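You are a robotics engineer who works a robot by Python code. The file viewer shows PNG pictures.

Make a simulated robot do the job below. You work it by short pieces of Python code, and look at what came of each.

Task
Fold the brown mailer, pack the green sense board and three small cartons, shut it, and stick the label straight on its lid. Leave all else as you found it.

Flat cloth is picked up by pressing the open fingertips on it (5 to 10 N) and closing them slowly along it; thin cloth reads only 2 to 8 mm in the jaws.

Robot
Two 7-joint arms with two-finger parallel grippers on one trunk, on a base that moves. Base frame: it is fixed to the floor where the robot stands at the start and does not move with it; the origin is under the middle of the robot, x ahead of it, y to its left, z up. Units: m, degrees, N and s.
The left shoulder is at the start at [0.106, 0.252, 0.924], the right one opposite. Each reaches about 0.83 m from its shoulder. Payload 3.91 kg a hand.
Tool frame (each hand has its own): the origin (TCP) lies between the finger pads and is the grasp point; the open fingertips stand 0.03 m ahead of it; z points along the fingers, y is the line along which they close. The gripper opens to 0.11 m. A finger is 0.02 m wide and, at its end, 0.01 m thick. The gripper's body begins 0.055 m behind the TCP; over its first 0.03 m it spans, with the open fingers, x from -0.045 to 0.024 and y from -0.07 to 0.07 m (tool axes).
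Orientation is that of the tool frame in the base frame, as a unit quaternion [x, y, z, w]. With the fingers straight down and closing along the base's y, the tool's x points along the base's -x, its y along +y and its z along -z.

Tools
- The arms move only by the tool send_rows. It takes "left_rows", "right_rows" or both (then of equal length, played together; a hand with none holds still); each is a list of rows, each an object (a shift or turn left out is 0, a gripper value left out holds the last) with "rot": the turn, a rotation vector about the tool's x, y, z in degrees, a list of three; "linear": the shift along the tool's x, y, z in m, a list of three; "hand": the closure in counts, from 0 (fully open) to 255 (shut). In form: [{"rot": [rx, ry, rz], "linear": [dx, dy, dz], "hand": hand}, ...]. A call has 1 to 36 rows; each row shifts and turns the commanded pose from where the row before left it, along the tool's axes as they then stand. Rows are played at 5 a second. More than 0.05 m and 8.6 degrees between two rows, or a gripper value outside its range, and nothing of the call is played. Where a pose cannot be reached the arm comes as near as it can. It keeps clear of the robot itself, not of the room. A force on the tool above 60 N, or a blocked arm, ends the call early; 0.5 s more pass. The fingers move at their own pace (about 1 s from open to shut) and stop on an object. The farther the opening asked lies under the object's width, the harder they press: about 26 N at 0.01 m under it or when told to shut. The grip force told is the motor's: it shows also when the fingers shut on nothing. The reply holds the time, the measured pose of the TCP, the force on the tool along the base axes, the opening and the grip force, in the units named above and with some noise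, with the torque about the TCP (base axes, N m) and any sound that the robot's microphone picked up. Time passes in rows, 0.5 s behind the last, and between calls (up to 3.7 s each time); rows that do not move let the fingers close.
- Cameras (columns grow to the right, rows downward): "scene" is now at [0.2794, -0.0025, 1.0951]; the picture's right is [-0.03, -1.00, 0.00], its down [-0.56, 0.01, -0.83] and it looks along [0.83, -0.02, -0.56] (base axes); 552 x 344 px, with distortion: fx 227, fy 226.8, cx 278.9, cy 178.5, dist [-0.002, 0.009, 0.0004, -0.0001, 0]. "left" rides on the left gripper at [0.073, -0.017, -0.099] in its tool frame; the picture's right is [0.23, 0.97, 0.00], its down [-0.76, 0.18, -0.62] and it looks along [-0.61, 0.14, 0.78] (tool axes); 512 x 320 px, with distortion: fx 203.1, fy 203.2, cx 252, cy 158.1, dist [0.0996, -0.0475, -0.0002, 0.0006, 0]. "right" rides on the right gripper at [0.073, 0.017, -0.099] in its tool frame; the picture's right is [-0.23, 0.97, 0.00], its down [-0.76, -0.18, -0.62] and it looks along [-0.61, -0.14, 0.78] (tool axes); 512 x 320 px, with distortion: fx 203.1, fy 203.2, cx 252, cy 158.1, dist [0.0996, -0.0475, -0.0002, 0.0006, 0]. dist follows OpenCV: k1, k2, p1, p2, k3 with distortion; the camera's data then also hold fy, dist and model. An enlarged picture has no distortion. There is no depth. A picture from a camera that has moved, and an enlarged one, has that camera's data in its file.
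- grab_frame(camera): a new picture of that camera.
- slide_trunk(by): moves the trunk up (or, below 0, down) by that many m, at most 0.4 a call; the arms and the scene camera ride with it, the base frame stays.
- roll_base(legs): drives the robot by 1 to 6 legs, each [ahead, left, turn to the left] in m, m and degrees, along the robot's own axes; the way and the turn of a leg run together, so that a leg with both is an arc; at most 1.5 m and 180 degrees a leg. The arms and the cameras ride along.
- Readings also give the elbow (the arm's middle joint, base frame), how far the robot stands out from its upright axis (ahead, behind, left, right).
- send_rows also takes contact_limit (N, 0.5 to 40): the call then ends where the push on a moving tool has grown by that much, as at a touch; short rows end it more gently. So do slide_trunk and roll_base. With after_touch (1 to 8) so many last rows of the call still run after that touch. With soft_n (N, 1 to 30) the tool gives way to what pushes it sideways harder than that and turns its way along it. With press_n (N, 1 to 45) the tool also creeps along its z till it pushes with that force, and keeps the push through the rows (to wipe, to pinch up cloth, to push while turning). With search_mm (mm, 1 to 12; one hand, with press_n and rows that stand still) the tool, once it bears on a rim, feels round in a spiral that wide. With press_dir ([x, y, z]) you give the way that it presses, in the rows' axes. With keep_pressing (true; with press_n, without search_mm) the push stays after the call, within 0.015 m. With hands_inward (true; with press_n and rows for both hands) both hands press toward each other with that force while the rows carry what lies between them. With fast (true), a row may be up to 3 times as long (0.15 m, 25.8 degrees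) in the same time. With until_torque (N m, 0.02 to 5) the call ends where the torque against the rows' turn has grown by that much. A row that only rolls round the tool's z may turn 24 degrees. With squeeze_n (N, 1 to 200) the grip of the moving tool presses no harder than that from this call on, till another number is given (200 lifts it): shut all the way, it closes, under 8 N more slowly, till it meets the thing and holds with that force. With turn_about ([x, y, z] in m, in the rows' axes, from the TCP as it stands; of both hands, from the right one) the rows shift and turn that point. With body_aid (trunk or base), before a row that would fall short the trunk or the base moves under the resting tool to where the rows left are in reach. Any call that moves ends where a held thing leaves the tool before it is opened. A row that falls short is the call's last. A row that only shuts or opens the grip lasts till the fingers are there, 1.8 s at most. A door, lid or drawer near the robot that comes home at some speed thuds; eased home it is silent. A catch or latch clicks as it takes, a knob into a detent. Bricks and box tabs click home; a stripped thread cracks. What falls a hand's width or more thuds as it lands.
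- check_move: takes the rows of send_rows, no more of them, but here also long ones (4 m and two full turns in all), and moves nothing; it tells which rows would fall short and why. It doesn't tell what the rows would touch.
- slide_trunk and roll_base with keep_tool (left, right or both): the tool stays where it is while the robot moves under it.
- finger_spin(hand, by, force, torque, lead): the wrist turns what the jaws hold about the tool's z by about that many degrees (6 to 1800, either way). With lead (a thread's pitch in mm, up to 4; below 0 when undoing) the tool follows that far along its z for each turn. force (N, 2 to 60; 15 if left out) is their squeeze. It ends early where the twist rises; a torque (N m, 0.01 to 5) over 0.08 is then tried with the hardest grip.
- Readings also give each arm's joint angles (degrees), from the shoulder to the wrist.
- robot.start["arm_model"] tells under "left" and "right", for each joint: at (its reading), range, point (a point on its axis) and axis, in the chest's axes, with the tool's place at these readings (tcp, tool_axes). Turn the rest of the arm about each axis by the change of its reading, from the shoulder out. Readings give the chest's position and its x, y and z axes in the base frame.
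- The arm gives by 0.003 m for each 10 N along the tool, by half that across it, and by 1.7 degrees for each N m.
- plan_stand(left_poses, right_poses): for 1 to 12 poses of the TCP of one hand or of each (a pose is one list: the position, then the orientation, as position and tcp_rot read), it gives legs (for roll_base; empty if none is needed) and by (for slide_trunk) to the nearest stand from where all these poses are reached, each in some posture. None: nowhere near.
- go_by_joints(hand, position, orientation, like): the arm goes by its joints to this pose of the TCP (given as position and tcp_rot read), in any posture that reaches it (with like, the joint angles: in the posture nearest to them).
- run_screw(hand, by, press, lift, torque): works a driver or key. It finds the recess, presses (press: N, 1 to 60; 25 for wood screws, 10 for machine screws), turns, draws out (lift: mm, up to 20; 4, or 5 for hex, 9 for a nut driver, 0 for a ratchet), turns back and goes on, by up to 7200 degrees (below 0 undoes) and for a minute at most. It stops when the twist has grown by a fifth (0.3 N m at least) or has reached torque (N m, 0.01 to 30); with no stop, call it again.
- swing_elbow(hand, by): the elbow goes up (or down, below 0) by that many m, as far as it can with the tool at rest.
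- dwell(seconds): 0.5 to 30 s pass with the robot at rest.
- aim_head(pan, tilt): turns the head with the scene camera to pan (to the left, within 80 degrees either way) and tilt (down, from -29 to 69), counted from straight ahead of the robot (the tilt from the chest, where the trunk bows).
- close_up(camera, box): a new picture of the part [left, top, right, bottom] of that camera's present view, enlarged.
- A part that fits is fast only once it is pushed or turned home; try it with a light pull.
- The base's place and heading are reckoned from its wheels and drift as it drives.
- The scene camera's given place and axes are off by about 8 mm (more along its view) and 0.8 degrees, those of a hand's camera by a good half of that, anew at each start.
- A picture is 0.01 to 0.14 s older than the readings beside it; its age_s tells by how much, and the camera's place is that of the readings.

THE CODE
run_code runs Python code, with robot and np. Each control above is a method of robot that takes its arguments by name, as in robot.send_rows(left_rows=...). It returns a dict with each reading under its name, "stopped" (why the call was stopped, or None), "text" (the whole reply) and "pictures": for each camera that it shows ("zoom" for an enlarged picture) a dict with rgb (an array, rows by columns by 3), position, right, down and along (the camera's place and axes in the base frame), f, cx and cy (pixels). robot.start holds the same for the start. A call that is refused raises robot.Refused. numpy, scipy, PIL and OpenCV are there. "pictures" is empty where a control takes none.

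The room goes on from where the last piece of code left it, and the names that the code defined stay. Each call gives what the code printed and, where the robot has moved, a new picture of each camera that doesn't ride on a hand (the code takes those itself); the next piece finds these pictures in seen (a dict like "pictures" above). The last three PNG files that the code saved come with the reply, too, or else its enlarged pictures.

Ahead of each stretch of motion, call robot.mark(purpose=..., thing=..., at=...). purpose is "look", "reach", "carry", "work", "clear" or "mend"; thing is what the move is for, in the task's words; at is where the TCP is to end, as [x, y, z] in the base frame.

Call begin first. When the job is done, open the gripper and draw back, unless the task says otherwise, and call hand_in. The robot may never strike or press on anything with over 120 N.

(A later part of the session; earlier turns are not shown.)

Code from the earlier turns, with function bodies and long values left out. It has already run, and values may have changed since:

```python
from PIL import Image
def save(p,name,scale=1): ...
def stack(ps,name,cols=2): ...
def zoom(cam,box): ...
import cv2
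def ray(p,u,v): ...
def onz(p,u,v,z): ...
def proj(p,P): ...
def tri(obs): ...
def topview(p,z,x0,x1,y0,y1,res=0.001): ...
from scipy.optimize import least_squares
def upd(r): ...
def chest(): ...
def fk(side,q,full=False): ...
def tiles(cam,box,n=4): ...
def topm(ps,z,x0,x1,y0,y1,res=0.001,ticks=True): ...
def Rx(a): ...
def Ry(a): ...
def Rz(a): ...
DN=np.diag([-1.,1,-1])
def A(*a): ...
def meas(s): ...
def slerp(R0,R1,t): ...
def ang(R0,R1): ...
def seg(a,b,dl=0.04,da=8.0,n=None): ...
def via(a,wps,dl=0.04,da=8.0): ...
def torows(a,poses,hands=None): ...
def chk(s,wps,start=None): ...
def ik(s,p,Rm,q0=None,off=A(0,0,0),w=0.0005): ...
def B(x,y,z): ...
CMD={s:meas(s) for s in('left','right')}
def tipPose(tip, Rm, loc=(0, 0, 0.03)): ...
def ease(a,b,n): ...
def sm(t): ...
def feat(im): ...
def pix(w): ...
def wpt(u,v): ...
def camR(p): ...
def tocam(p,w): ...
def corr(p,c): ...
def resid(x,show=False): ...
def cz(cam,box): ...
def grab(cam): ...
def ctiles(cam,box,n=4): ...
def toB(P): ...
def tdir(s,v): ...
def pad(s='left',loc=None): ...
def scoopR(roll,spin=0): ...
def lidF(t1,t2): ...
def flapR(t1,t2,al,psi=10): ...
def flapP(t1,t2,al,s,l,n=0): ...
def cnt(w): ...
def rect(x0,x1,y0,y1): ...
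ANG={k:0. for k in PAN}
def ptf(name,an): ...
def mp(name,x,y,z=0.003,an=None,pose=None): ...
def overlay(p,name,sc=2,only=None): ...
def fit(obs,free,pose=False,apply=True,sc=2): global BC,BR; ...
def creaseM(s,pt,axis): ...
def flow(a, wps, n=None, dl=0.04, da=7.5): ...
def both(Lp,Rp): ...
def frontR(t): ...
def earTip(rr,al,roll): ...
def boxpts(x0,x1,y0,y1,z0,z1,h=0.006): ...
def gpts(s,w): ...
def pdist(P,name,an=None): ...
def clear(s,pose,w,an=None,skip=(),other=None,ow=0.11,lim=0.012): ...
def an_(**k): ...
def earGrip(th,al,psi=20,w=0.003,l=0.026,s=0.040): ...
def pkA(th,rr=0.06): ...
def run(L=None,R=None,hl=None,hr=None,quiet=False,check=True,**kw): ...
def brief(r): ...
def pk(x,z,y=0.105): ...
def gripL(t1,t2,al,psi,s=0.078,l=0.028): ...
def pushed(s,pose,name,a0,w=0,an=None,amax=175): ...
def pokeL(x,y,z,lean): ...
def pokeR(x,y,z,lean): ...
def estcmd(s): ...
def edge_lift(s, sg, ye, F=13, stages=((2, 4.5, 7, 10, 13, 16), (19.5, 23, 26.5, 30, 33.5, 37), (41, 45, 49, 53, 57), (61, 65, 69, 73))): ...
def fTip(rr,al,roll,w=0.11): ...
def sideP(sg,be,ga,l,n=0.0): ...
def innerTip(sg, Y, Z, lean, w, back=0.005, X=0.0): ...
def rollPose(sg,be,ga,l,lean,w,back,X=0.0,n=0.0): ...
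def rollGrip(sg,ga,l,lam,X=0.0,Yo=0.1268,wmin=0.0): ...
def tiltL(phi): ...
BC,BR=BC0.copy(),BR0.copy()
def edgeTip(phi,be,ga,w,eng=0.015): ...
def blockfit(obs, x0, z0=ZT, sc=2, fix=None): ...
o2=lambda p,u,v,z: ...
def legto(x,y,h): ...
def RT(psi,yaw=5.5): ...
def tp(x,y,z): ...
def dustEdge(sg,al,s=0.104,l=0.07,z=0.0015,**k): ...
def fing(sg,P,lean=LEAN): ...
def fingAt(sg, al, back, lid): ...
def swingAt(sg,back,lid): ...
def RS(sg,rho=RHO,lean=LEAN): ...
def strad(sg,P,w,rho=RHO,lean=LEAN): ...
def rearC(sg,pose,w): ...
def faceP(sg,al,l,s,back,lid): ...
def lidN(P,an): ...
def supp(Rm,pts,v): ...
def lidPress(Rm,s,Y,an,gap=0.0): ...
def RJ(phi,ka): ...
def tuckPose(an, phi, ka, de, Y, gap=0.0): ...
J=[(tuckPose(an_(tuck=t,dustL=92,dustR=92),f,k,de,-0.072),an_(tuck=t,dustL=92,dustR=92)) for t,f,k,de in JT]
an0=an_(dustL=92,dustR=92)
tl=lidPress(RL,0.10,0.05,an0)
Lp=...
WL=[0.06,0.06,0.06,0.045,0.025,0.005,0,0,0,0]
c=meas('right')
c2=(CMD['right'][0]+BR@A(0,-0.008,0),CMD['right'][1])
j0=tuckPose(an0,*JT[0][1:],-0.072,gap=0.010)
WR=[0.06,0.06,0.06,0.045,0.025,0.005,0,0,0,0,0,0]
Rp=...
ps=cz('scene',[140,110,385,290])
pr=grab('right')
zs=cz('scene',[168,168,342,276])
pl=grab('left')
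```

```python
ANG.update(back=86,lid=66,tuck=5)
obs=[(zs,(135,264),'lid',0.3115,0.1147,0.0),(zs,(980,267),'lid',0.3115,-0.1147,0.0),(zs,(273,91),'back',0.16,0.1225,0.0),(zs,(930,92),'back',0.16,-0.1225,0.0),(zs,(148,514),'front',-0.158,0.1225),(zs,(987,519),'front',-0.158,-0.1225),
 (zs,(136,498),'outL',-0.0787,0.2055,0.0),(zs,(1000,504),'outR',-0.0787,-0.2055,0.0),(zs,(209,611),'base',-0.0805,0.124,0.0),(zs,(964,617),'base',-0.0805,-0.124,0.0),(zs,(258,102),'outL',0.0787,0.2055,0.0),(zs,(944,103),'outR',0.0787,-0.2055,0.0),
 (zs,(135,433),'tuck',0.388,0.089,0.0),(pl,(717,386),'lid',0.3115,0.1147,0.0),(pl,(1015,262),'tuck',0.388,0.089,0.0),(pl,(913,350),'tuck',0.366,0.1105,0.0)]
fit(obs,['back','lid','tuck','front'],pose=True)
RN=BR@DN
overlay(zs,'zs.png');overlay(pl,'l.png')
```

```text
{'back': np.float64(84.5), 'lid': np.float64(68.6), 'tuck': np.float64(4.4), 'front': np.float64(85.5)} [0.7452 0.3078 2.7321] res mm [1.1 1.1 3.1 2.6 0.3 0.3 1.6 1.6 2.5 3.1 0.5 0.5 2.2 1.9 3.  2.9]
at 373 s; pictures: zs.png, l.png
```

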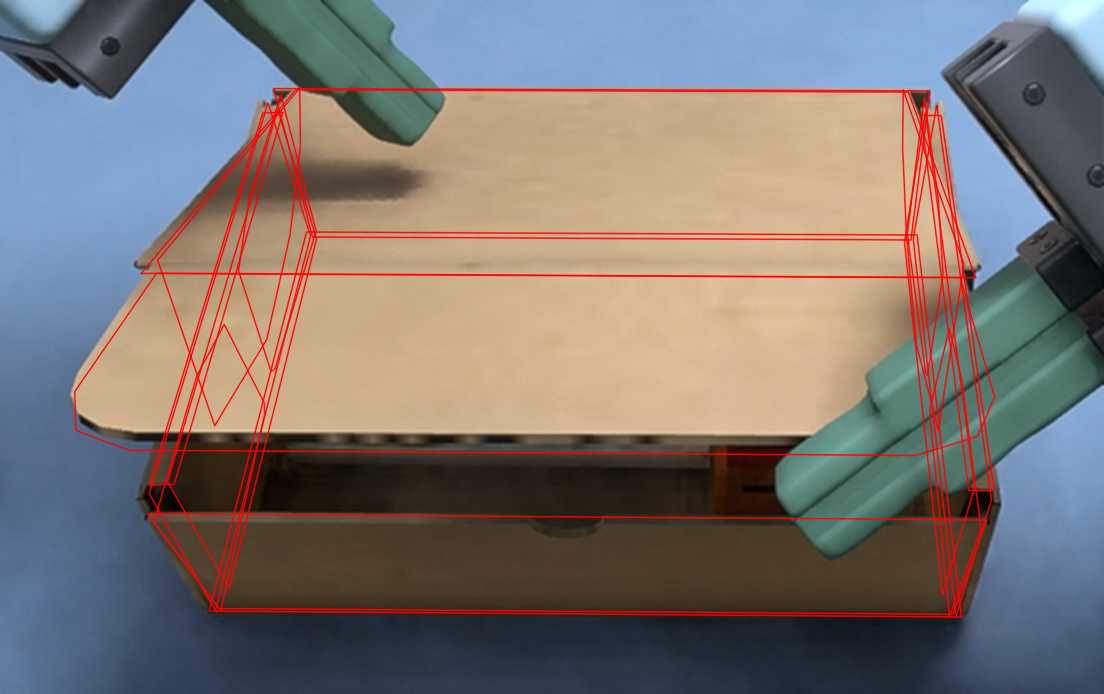

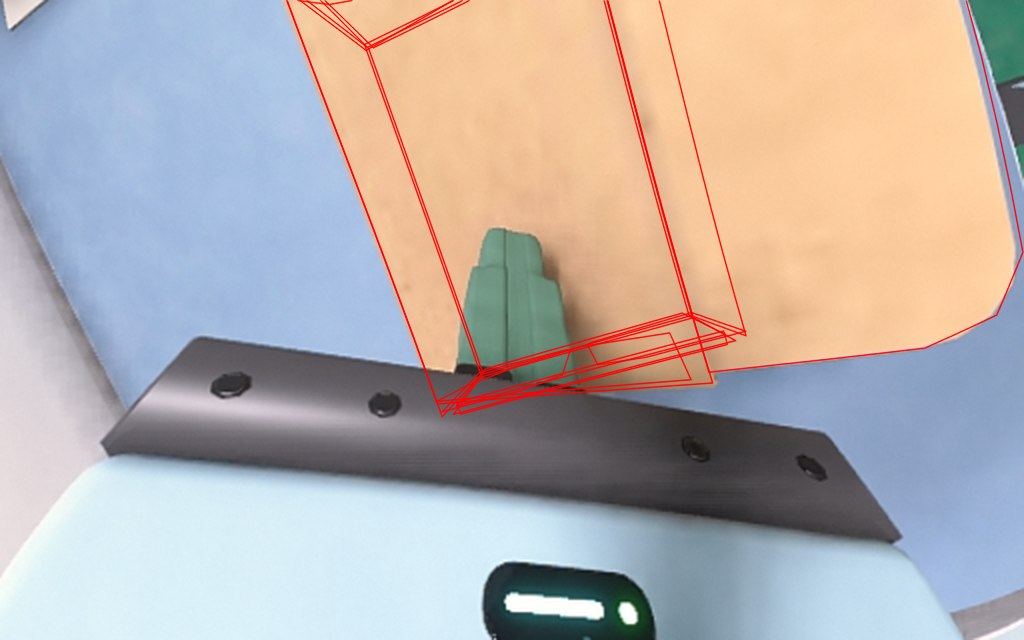

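```python
PSI=10;LT=0.047
def tuckGrip(an,out=0.0,lt=LT,psi=PSI,ov=0.017):
    Rt,_=ptf('tuck',an);u=Rt[:,0];Y=A(0,1,0);c,s=np.cos(np.radians(psi)),np.sin(np.radians(psi))
    z=c*Y+s*u;x=-(c*u-s*Y);Rm=BR@np.column_stack([x,np.cross(z,x),z])
    return tipPose(mp('tuck',0.3115+lt,-0.1105+ov,0.0015,an)-Rm[:,2]*out,Rm)
def anT(th,tau,bk=85): return an_(back=bk,lid=th+90-bk,tuck=tau,dustL=89,dustR=89)
q=[100,50,-80,110,-40,50,90]
for th,tau in[(57,2),(57,25),(56,50),(56,75),(57,92),(60,98),(63,99),(66.5,99)]:
    an=anT(th,tau);p=tuckGrip(an);q,e,_,el=ik('right',*p,q0=q)
    print(th,tau,toB(p[0]).round(3),q.round(0),round(e,4),el.round(2),'tip',toB(mp('tuck',0.3865,0,0,an))[[0,2]].round(4),clear('right',p,0.003,an,skip=('tuck',),ow=0))
c=CMD['right'];g=tuckGrip(anT(57,2),out=0.045)
def rollY(Rm,a): return BR@Ry(a)@BR.T@Rm
Rm1=rollY(g[1],-110);Rm2=rollY(g[1],-55)
Rp=flow(c,[(c[0]+BR@A(-0.010,-0.008,0.02),c[1]),(B(-0.125,-0.165,0.225),Rm1),(B(-0.105,-0.18,0.21),Rm2),g],da=8.3)
print(len(Rp),chk('right',Rp)['text'])
q=None
for p in Rp[::2]:
    q,e,_,el=ik('right',*p,q0=q);print(toB(p[0]).round(3),q.round(0),el.round(2),clear('right',p,0.02,anT(56,2),ow=0),clear('right',p,0.02,anT(63,4),ow=0))
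```

```text
57 2 [-0.076 -0.123  0.186] [ 68.  48. -54. 115. -30.  47.  38.] 0.0 [ 0.51 -0.24  0.97] tip [-0.1041  0.2041] {'tab': 0.09}
57 25 [-0.082 -0.123  0.17 ] [ 65.  47. -51. 115. -37.  50.  20.] 0.0 [ 0.51 -0.23  0.96] tip [-0.1146  0.1761] {'tab': 0.104}
56 50 [-0.079 -0.123  0.155] [ 63.  46. -48. 115. -45.  52.   2.] 0.0 [ 0.51 -0.23  0.96] tip [-0.1116  0.1472] {'tab': 0.095}
56 75 [-0.071 -0.123  0.139] [ 61.  44. -46. 114. -53.  53. -19.] 0.0 [ 0.5  -0.22  0.95] tip [-0.0967  0.1183] {'tab': 0.086}
57 92 [-0.062 -0.123  0.128] [ 59.  43. -44. 114. -58.  53. -34.] 0.0 [ 0.5  -0.22  0.94] tip [-0.0805  0.1007] {'tab': 0.086, 'f:dustR': 0.0}
60 98 [-0.06  -0.123  0.119] [ 58.  43. -43. 114. -60.  53. -42.] 0.0 [ 0.49 -0.21  0.93] tip [-0.0742  0.0885] {'tab': 0.078, 'f:dustR': 0.0}
63 99 [-0.061 -0.123  0.111] [ 56.  42. -42. 114. -61.  53. -46.] 0.0 [ 0.49 -0.21  0.93] tip [-0.0731  0.0796] {'tab': 0.071, 'f:dustR': 0.0}
66.5 99 [-0.063 -0.123  0.102] [ 55.  42. -42. 114. -62.  52. -51.] 0.0 [ 0.48 -0.21  0.92] tip [-0.0726  0.0699] {'tab': 0.062, 'f:dustR': 0.0, 'f:outR': 0.006, 'f:topR': 0.004, 'f:inR': 0.006}
23 every row is in reach
[-0.13  -0.096  0.211] [ 98.  44. -68. 121. -51.  61. -92.] [ 0.59 -0.22  1.07] {'tab': 0.179} {'tab': 0.179}
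[-0.131 -0.116  0.218] [ 95.  51. -67. 124. -45.  56. -85.] [ 0.56 -0.25  1.07] {'tab': 0.19} {'tab': 0.19}
[-0.13  -0.136  0.222] [ 92.  58. -67. 126. -39.  50. -77.] [ 0.53 -0.27  1.07] {'tab': 0.191} {'tab': 0.191}
[-0.128 -0.153  0.224] [ 90.  64. -67. 130. -35.  44. -70.] [ 0.5  -0.29  1.08] {'tab': 0.191} {'tab': 0.191}
[-0.125 -0.164  0.225] [ 90.  69. -69. 133. -32.  36. -60.] [ 0.47 -0.31  1.09] {'tab': 0.187} {'tab': 0.187}
[-0.122 -0.171  0.223] [ 91.  69. -71. 131. -27.  39. -50.] [ 0.48 -0.31  1.09] {'tab': 0.183} {'tab': 0.183}
[-0.116 -0.176  0.219] [ 92.  68. -74. 128. -22.  42. -39.] [ 0.48 -0.3   1.09] {'tab': 0.17} {'tab': 0.17}
[-0.109 -0.179  0.213] [ 93.  67. -76. 124. -18.  45. -29.] [ 0.49 -0.3   1.09] {'tab': 0.157} {'tab': 0.157}
[-0.101 -0.18   0.207] [ 93.  66. -79. 121. -14.  47. -19.] [ 0.49 -0.3   1.08] {'tab': 0.148} {'tab': 0.148}
[-0.092 -0.178  0.2  ] [ 94.  64. -82. 118.  -9.  49.  -9.] [ 0.5  -0.29  1.08] {'tab': 0.139} {'tab': 0.139}
[-0.082 -0.174  0.191] [ 94.  62. -85. 115.  -5.  49.   2.] [ 0.51 -0.28  1.07] {'tab': 0.121} {'tab': 0.121}
[-0.07  -0.167  0.182] [ 94.  59. -87. 112.  -0.  49.  12.] [ 0.52 -0.28  1.07] {'tab': 0.086} {'tab': 0.086}
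at 373 s; pictures: scene
```

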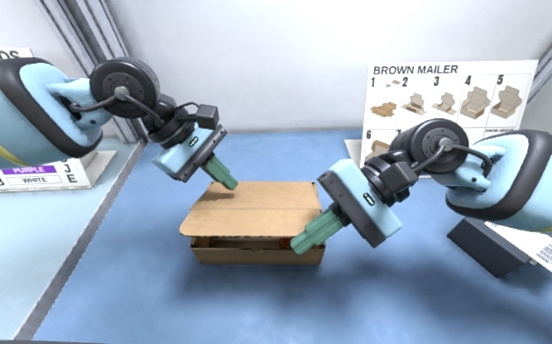

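```python
fp=np.vstack([boxpts(-.01,.01,.0015,.0115,.005,.03,.001),boxpts(-.01,.01,.0015,.0165,-.02,.005,.001)]);fp=np.vstack([fp,fp*A(1,-1,1)])
for lt,ov,psi in[(0.047,0.017,10),(0.047,0.014,10),(0.052,0.014,10),(0.052,0.014,5),(0.055,0.015,5),(0.056,0.015,8),(0.05,0.014,0)]:
    o=[]
    for th,tau in[(57,92),(62,95),(62,98),(65,95)]:
        an=anT(th,tau);p=tuckGrip(an,lt=lt,ov=ov,psi=psi);P=p[0]+fp@p[1].T
        o.append((round(pdist(P,'dustR',an)*1000,1),round(min(pdist(P,k,an) for k in('topR','front','outR'))*1000,1)))
    print(lt,ov,psi,o)
for th,tau in[(62,92),(62,95),(63,92),(63,95),(65,95),(66,95)]: print(th,tau,toB(mp('tuck',0.3865,0,0,anT(th,tau)))[[0,2]].round(4))
print(toB(mp('front',-0.158,0,0.003))[[0,2]])
```

```text
0.047 0.017 10 [(0.4, 27.6), (0.3, 15.0), (0.3, 14.8), (0.3, 7.7)]
0.047 0.014 10 [(3.3, 27.7), (3.3, 15.0), (1.5, 14.8), (3.3, 7.7)]
0.052 0.014 10 [(3.7, 23.4), (3.3, 10.4), (2.5, 10.1), (3.3, 3.0)]
0.052 0.014 5 [(5.0, 21.4), (4.4, 8.3), (2.9, 8.0), (4.4, 0.9)]
0.055 0.015 5 [(4.7, 18.8), (3.4, 5.5), (3.3, 5.1), (3.4, 0.0)]
0.056 0.015 8 [(4.2, 19.2), (2.8, 5.9), (2.7, 5.5), (2.8, 0.0)]
0.05 0.014 0 [(5.9, 21.2), (5.0, 8.1), (2.8, 7.8), (5.0, 0.7)]
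62 92 [-0.0815  0.0861]
62 95 [-0.0779  0.0844]
63 92 [-0.0815  0.0831]
63 95 [-0.078   0.0815]
65 95 [-0.0779  0.0758]
66 95 [-0.0777  0.0729]
[-0.0842  0.0799]
at 373 s; pictures: none, as the robot has not moved
```

```python
PSI=8;LT=0.048;OV=0.014
def tg(an,out=0.0): return tuckGrip(an,out,LT,PSI,OV)
g=tg(anT(58,2),out=0.036)
Rm1=rollY(g[1],-110);Rm2=rollY(g[1],-55)
Rp=flow(c,[(c[0]+BR@A(-0.010,-0.008,0.02),c[1]),(B(-0.12,-0.16,0.222),Rm1),(B(-0.10,-0.172,0.205),Rm2),g],da=8.3)
robot.mark(purpose='mend',thing='brown mailer',at=tg(anT(58,2))[0].tolist())
r=run(R=Rp,hr=[255]*12+[cnt(0.03)])
ANG.update(anT(58,2))
zs=cz('scene',[168,160,360,280]);pl=grab('left');pr=grab('right')
overlay(zs,'zs.png');overlay(pl,'l.png');overlay(pr,'r.png')
```

```text
t=378.3 
 l B=[0.0076 0.063  0.178 ] F=[0.5, -0.4, 0.7] T=[0.01, 0.0, 0.0] w=0.0000 g=21 q=[113, 48, -79, 111, -76, 72, -58] 
 r B=[-0.0755 -0.1616  0.1826] F=[-0.7, -0.3, -0.1] T=[0.03, -0.03, 0.0] w=0.0301 g=0 q=[94, 60, -86, 116, -2, 45, 12]
 >> stops so far: 1, the hardest at 81 N
at 378 s; pictures: scene, zs.png, l.png, r.png
```

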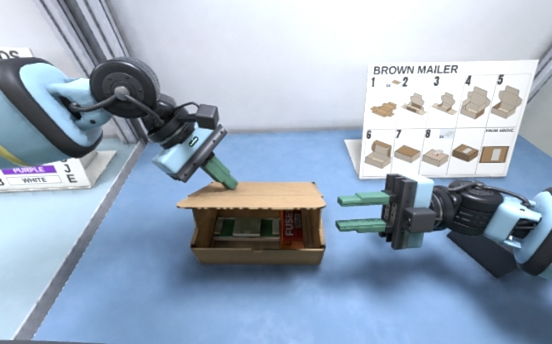

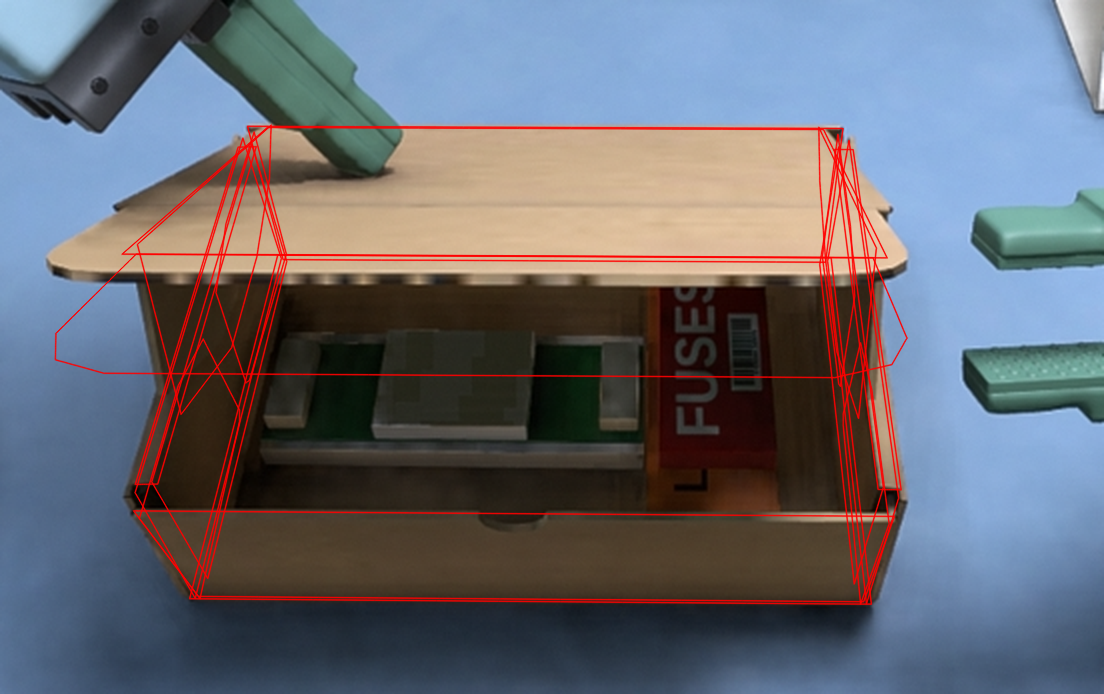

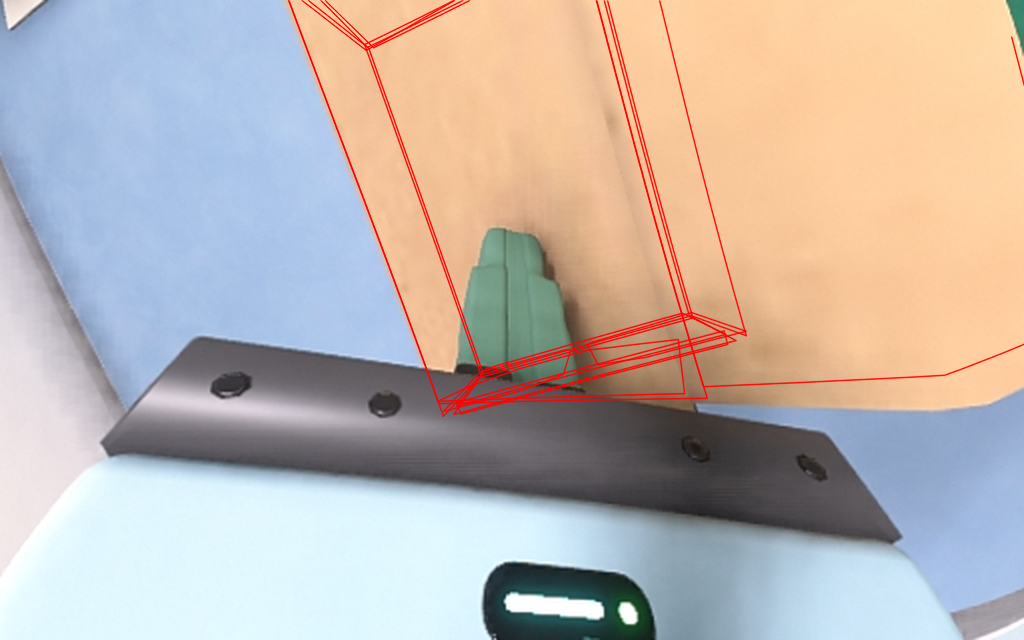

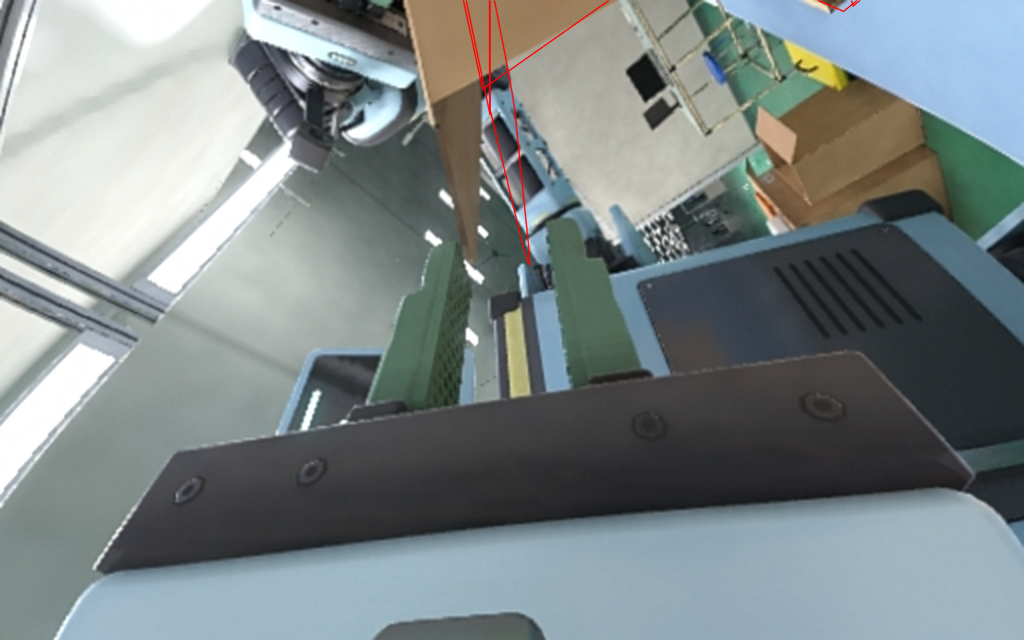

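```python
zr=cz('right',[170,20,310,150]);save(zr,'zr.png',2)
ANG.update(anT(52,1))
obs=[(zs,(114,207),'lid',0.3115,0.1147,0.0),(zs,(893,209),'lid',0.3115,-0.1147,0.0),(zs,(248,128),'back',0.16,0.1225,0.0),(zs,(842,129),'back',0.16,-0.1225,0.0),(zs,(105,274),'tuck',0.3865,0.089,0.0),(zs,(850,277),'tuck',0.3865,-0.089,0.0),(pr,(435,127),'lid',0.3115,-0.1147,0.0015),(pr,(477,280),'tuck',0.3865,-0.089,0.0015),(pr,(611,0),'dustR',0.28,-0.184)][:-1]
fit(obs,['back','lid','tuck'])
overlay(zr,'zr2.png',only=['lid','tuck','dustR'])
```

```text
{'back': np.float64(88.6), 'lid': np.float64(53.1), 'tuck': np.float64(0.8)} None res mm [1.5 1.  1.  1.1 3.5 2.5 3.6 6.6]
at 378 s; pictures: zr.png, zr2.png
```

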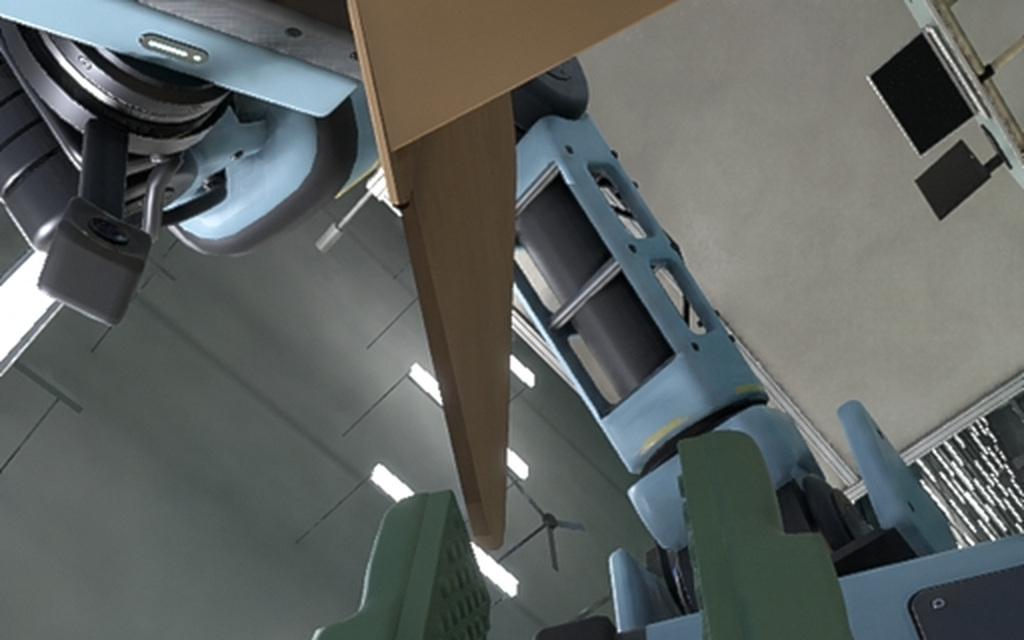

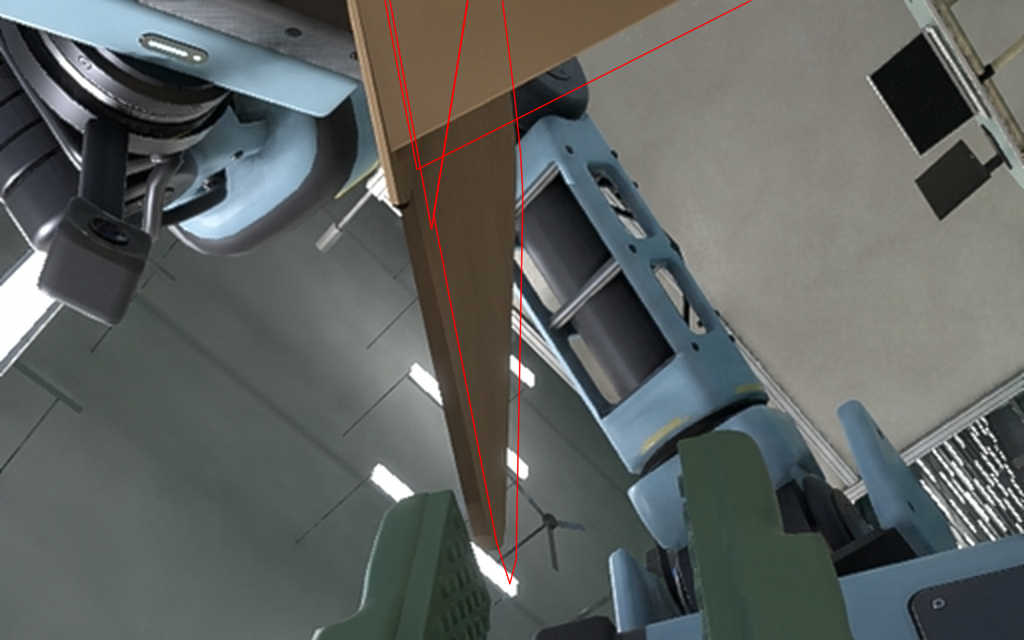

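```python
def drawF(p,s,w,name,sc=2):
    im=np.ascontiguousarray(np.array(Image.fromarray(p['rgb'].astype('uint8')).resize((p['rgb'].shape[1]*sc,p['rgb'].shape[0]*sc),Image.LANCZOS)));P,Rm=meas(s)
    for sg in(1,-1):
        for z_ in(0.03,0.005):
            c=np.array([[a*.01,sg*(w/2+b*.01),z_] for a,b in[(1,0),(1,1),(-1,1),(-1,0)]]);uv=(proj(p,P+c@Rm.T)+.5)*sc-.5
            cv2.polylines(im,[np.round(uv*8).astype('int32')],True,(255,0,0),1,cv2.LINE_AA,3)
    Image.fromarray(im).save(name)
z=cz('scene',[300,172,390,240]);drawF(z,'right',0.0301,'z.png')
obs=[(zs,(114,207),'lid',0.3115,0.1147,0.0),(zs,(893,209),'lid',0.3115,-0.1147,0.0),(zs,(248,128),'back',0.16,0.1225,0.0),(zs,(842,129),'back',0.16,-0.1225,0.0)]
fit(obs,['back','lid'])
drawF(zr,'right',0.0301,'zr.png');overlay(z,'z2.png',only=['lid','tuck','dustR','back'])
def cam_off(obs):
    f=lambda x:np.concatenate([np.cross(ray(p,(uv[0]+.5)/2-.5,(uv[1]+.5)/2-.5)[1],mp(k,*xy)+BR@x/1000-p['position'])*1000 for p,uv,k,*xy in obs]+[x*0.2])
    o=least_squares(f,np.zeros(3));print('offset mm',o.x.round(1),np.linalg.norm(o.fun[:-3].reshape(-1,3),axis=1).round(1))
cam_off([(zr,(403,205),'lid',0.3115,-0.1147,0.0015),(zr,(393,150),'dustR',0.305,-0.1147,0.0015),(zr,(495,548),'tuck',0.3865,-0.089,0.003),(pr,(833,10),'front',-0.158,-0.1225,0.0015)])
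```

```text
{'back': np.float64(87.7), 'lid': np.float64(54.8)} None res mm [0.3 0.7 0.6 0.4]
offset mm [ 3.9 -0.5  1.9] [1.3 0.7 2.  0.2]
at 378 s; pictures: z.png, zr.png, z2.png
```

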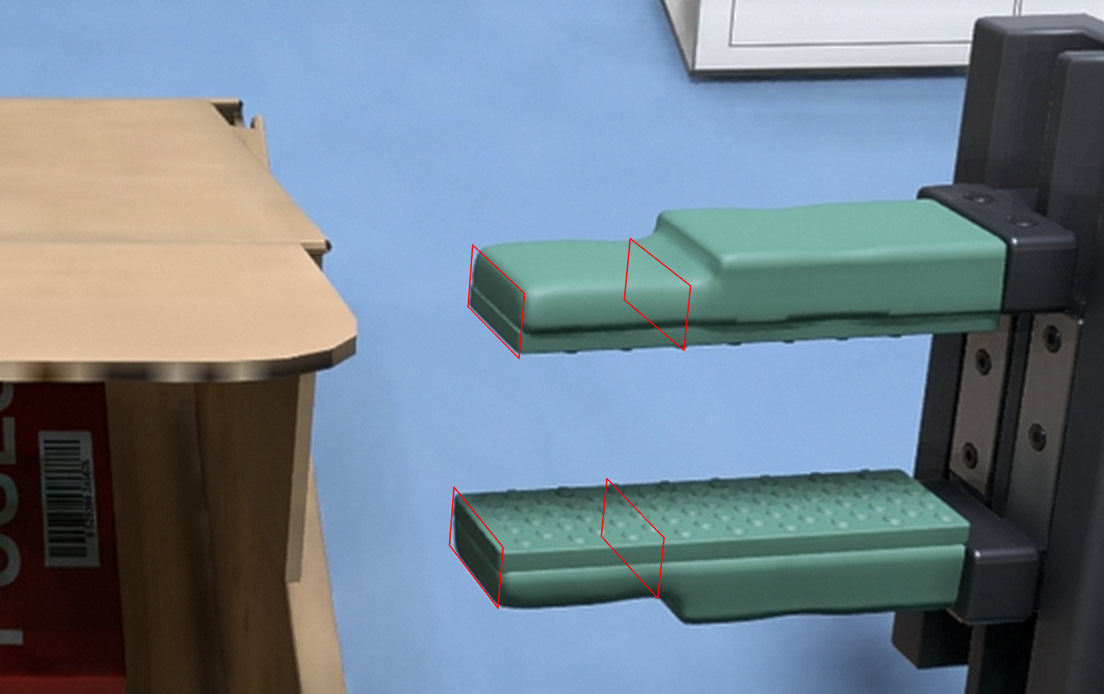

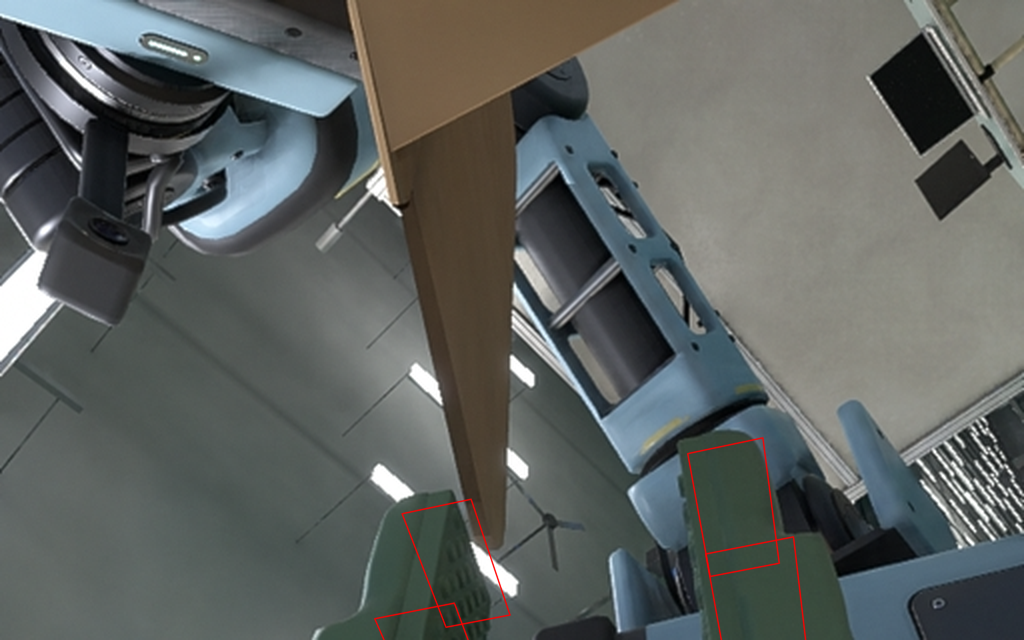

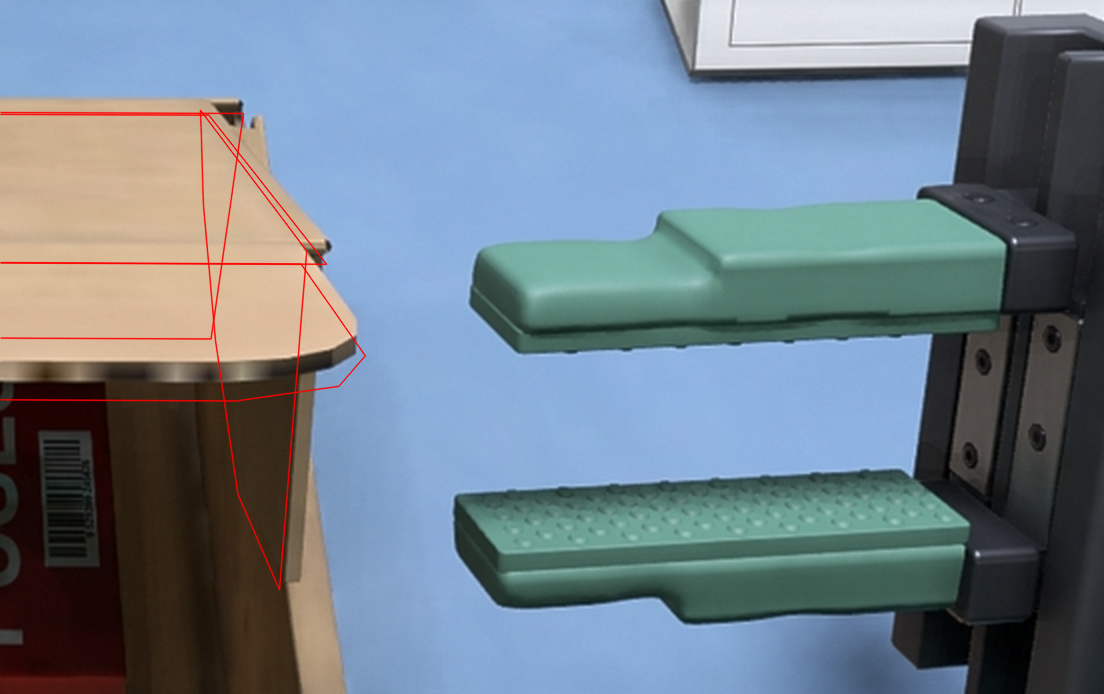

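```python
a0=anT(52,0,86.5);ANG.update(a0)
Rp=flow(CMD['right'],[tg(a0,0.02),tg(a0)],n=4)+[tg(a0)]*3
robot.mark(purpose='reach',thing='brown mailer',at=Rp[-1][0].tolist())
r=run(R=Rp,hr=[cnt(0.03)]*3+[cnt(0.018),255,255,255])
z=cz('scene',[270,160,390,250]);overlay(z,'z.png',only=['lid','tuck','dustR','back']);pr=grab('right');save(pr,'r.png',2)
```

```text
t=380.4 
 l B=[0.0084 0.0635 0.1774] F=[1.0, -0.7, 4.1] T=[-0.05, -0.02, 0.04] w=0.0000 g=20 q=[113, 48, -79, 111, -76, 72, -58] 
 r B=[-0.069  -0.1255  0.2041] F=[-2.1, 0.0, 0.1] T=[0.02, 0.1, 0.02] w=0.0018 g=26 q=[97, 56, -87, 117, 0, 39, 21]
 >> stops so far: 1, the hardest at 81 N
at 380 s; pictures: scene, z.png, r.png
```

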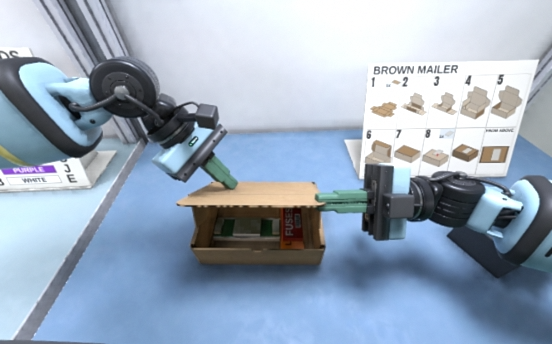

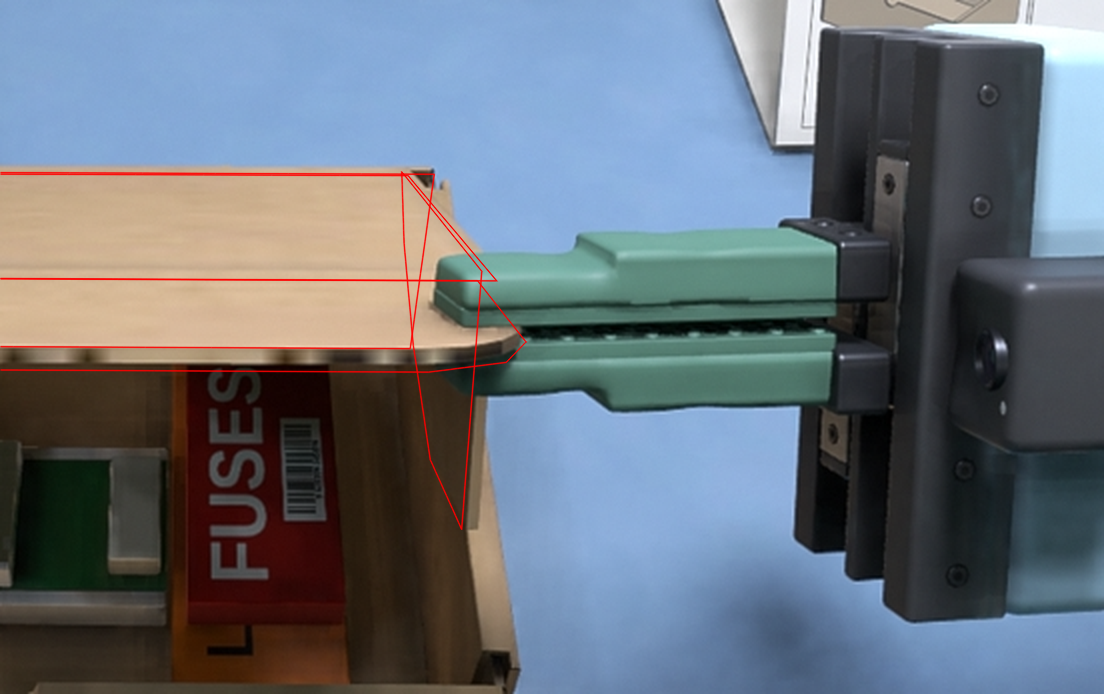

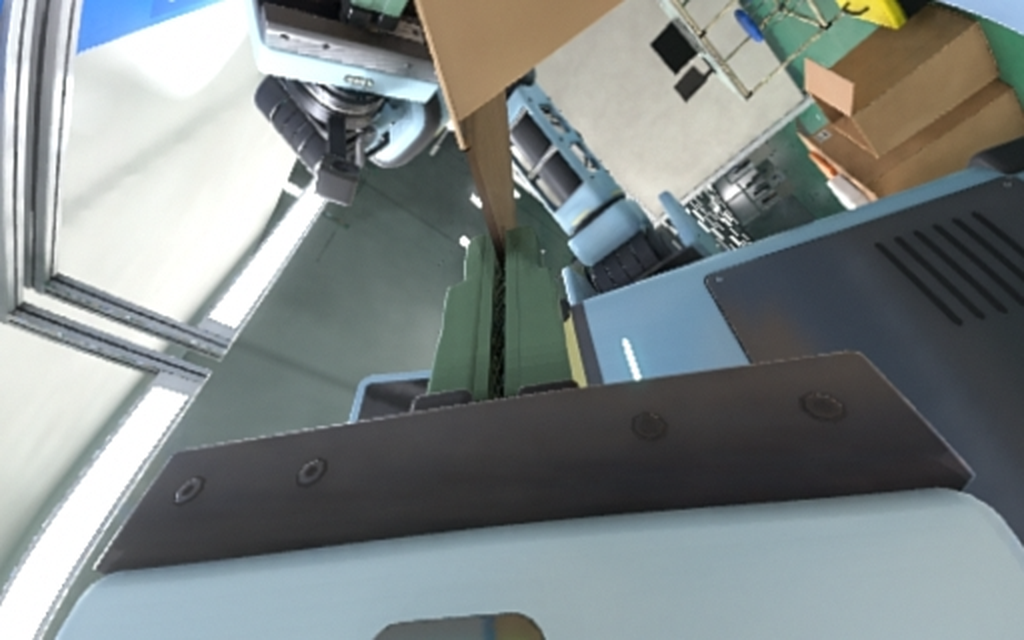

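```python
T1=[(53,7,86),(53.5,14.5,85.5),(54,22,85.5),(54,30,85.5),(54,38,85.5),(54,46,85.5),(54,54,85.5)]
robot.mark(purpose='work',thing='brown mailer',at=tg(anT(66,96))[0].tolist())
r=run(R=[tg(anT(*t)) for t in T1])
ANG.update(anT(*T1[-1]))
z=cz('scene',[168,160,380,285]);overlay(z,'z.png');pr=grab('right');overlay(pr,'r.png',only=['lid','tuck','dustR','front','topR'])
```

```text
t=382.2 
 l B=[0.008  0.0629 0.1778] F=[0.3, 0.5, 0.2] T=[-0.03, 0.02, -0.03] w=0.0000 g=20 q=[113, 48, -79, 111, -76, 72, -58] 
 r B=[-0.0775 -0.1261  0.1581] F=[-1.1, -0.8, 1.9] T=[0.06, 0.23, 0.16] w=0.0018 g=26 q=[87, 55, -79, 116, -19, 40, -22]
 >> stops so far: 1, the hardest at 81 N
at 382 s; pictures: scene, z.png, r.png
```

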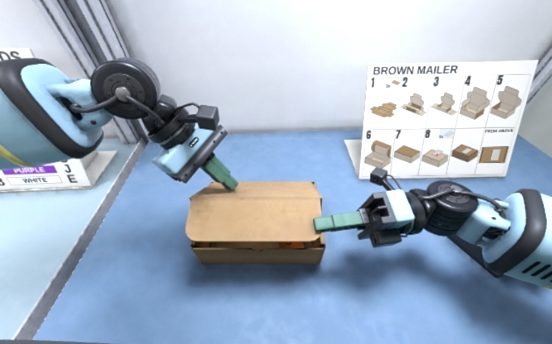

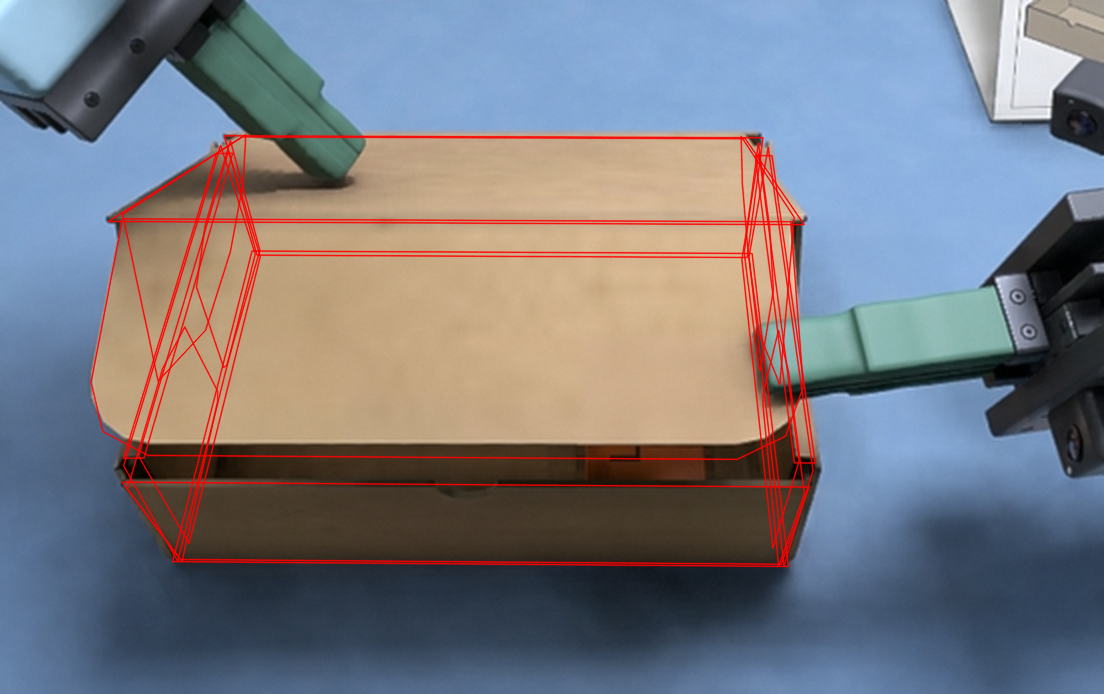

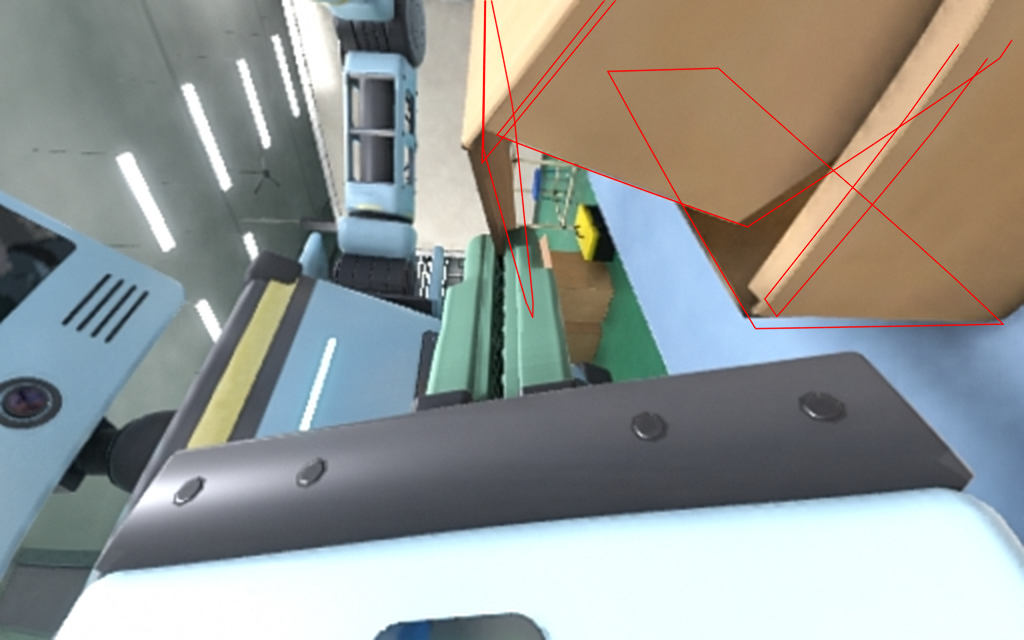

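```python
T2=[(54,62,85.5),(54,70,85.5),(54,78,85.5),(54.5,85.5,85.5),(55.5,92,85.5),(57.5,96,85.5),(59.5,98,85.5)]
r=run(R=[tg(anT(*t)) for t in T2])
ANG.update(anT(*T2[-1]))
z=cz('scene',[168,160,380,285]);overlay(z,'z.png');pr=grab('right');save(pr,'r.png',2);zr=cz('right',[200,30,400,170]);save(zr,'zr.png',2)
```

```text
t=383.9 
 l B=[0.008  0.063  0.1777] F=[0.0, -0.7, -0.2] T=[-0.03, 0.01, 0.02] w=0.0000 g=20 q=[113, 48, -79, 111, -76, 72, -58] 
 r B=[-0.0611 -0.1258  0.1193] F=[-1.2, 0.4, 1.6] T=[0.04, 0.16, 0.1] w=0.0018 g=26 q=[77, 52, -70, 113, -34, 39, -62]
 >> stops so far: 1, the hardest at 81 N
at 384 s; pictures: scene, z.png, r.png, zr.png
```

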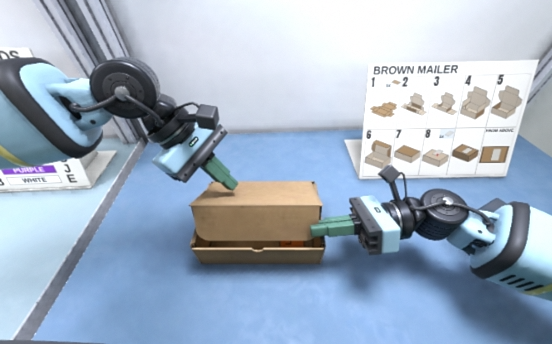

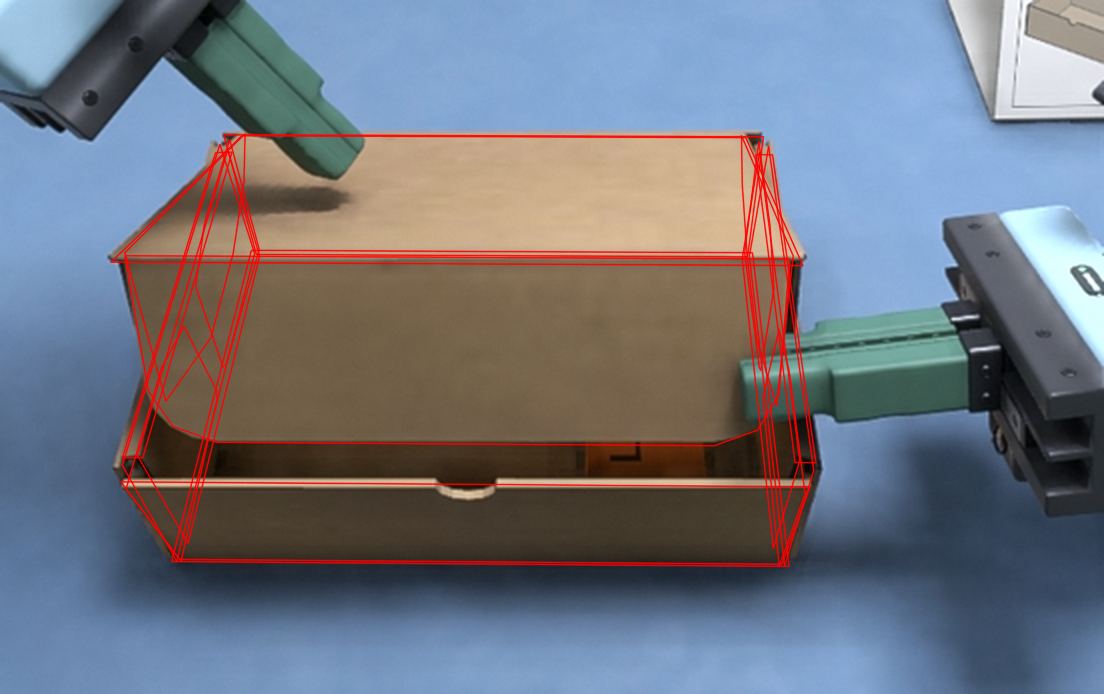

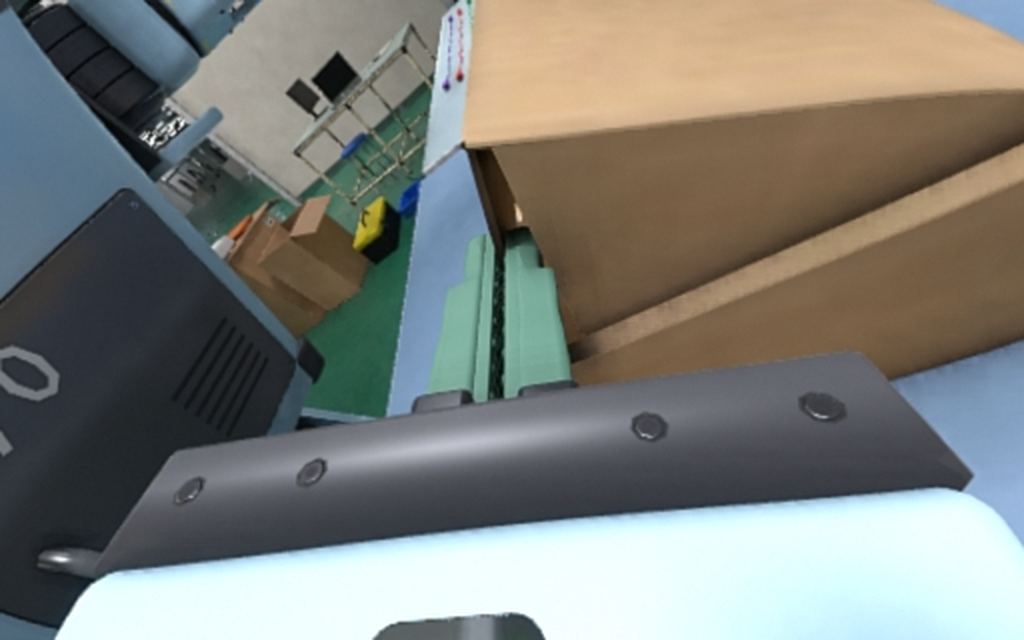

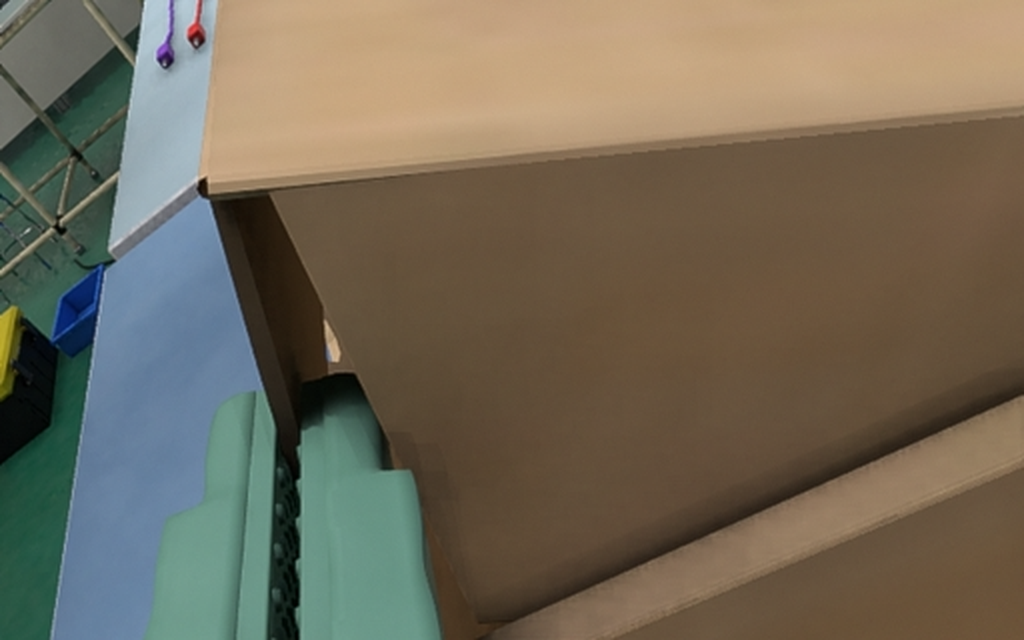

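```python
T3=[(61.5,98,85.5),(63.5,97.5,85.5),(65.2,97,85.5),(66.5,96.5,85.5),(66.5,96.5,85.5)]
RL=RS(1,58,30)
tl=lidPress(RL,0.112,0.015,anT(*T3[-1]),gap=0.0003)
Lp=flow(CMD['left'],[lidPress(RL,0.11,0.022,anT(*T3[2]),gap=0.007),tl],n=5)
for p,t in zip(Lp,T3): print(clear('left',p,0,anT(*t),other=tg(anT(*t)),ow=0.003))
r=run(L=Lp,R=[tg(anT(*t)) for t in T3])
ANG.update(anT(*T3[-1]))
z=cz('scene',[168,160,380,285]);save(z,'z.png',2);pr=grab('right');save(pr,'r.png',2)
```

```text
{'tab': 0.142}
{'tab': 0.138}
{'tab': 0.134, 'f:lid': 0.005}
{'tab': 0.131, 'f:lid': 0.003}
{'tab': 0.127, 'f:lid': 0.0}
t=385.2 
 l B=[-0.0118  0.0169  0.16  ] F=[1.0, 0.5, 0.1] T=[0.05, 0.01, 0.02] w=0.0000 g=20 q=[112, 42, -81, 115, -82, 68, -48] 
 r B=[-0.0665 -0.1257  0.101 ] F=[-0.3, -0.4, -0.4] T=[0.03, 0.12, 0.06] w=0.0018 g=26 q=[75, 53, -71, 113, -35, 38, -69]
 >> stops so far: 1, the hardest at 81 N
at 385 s; pictures: scene, z.png, r.png
```

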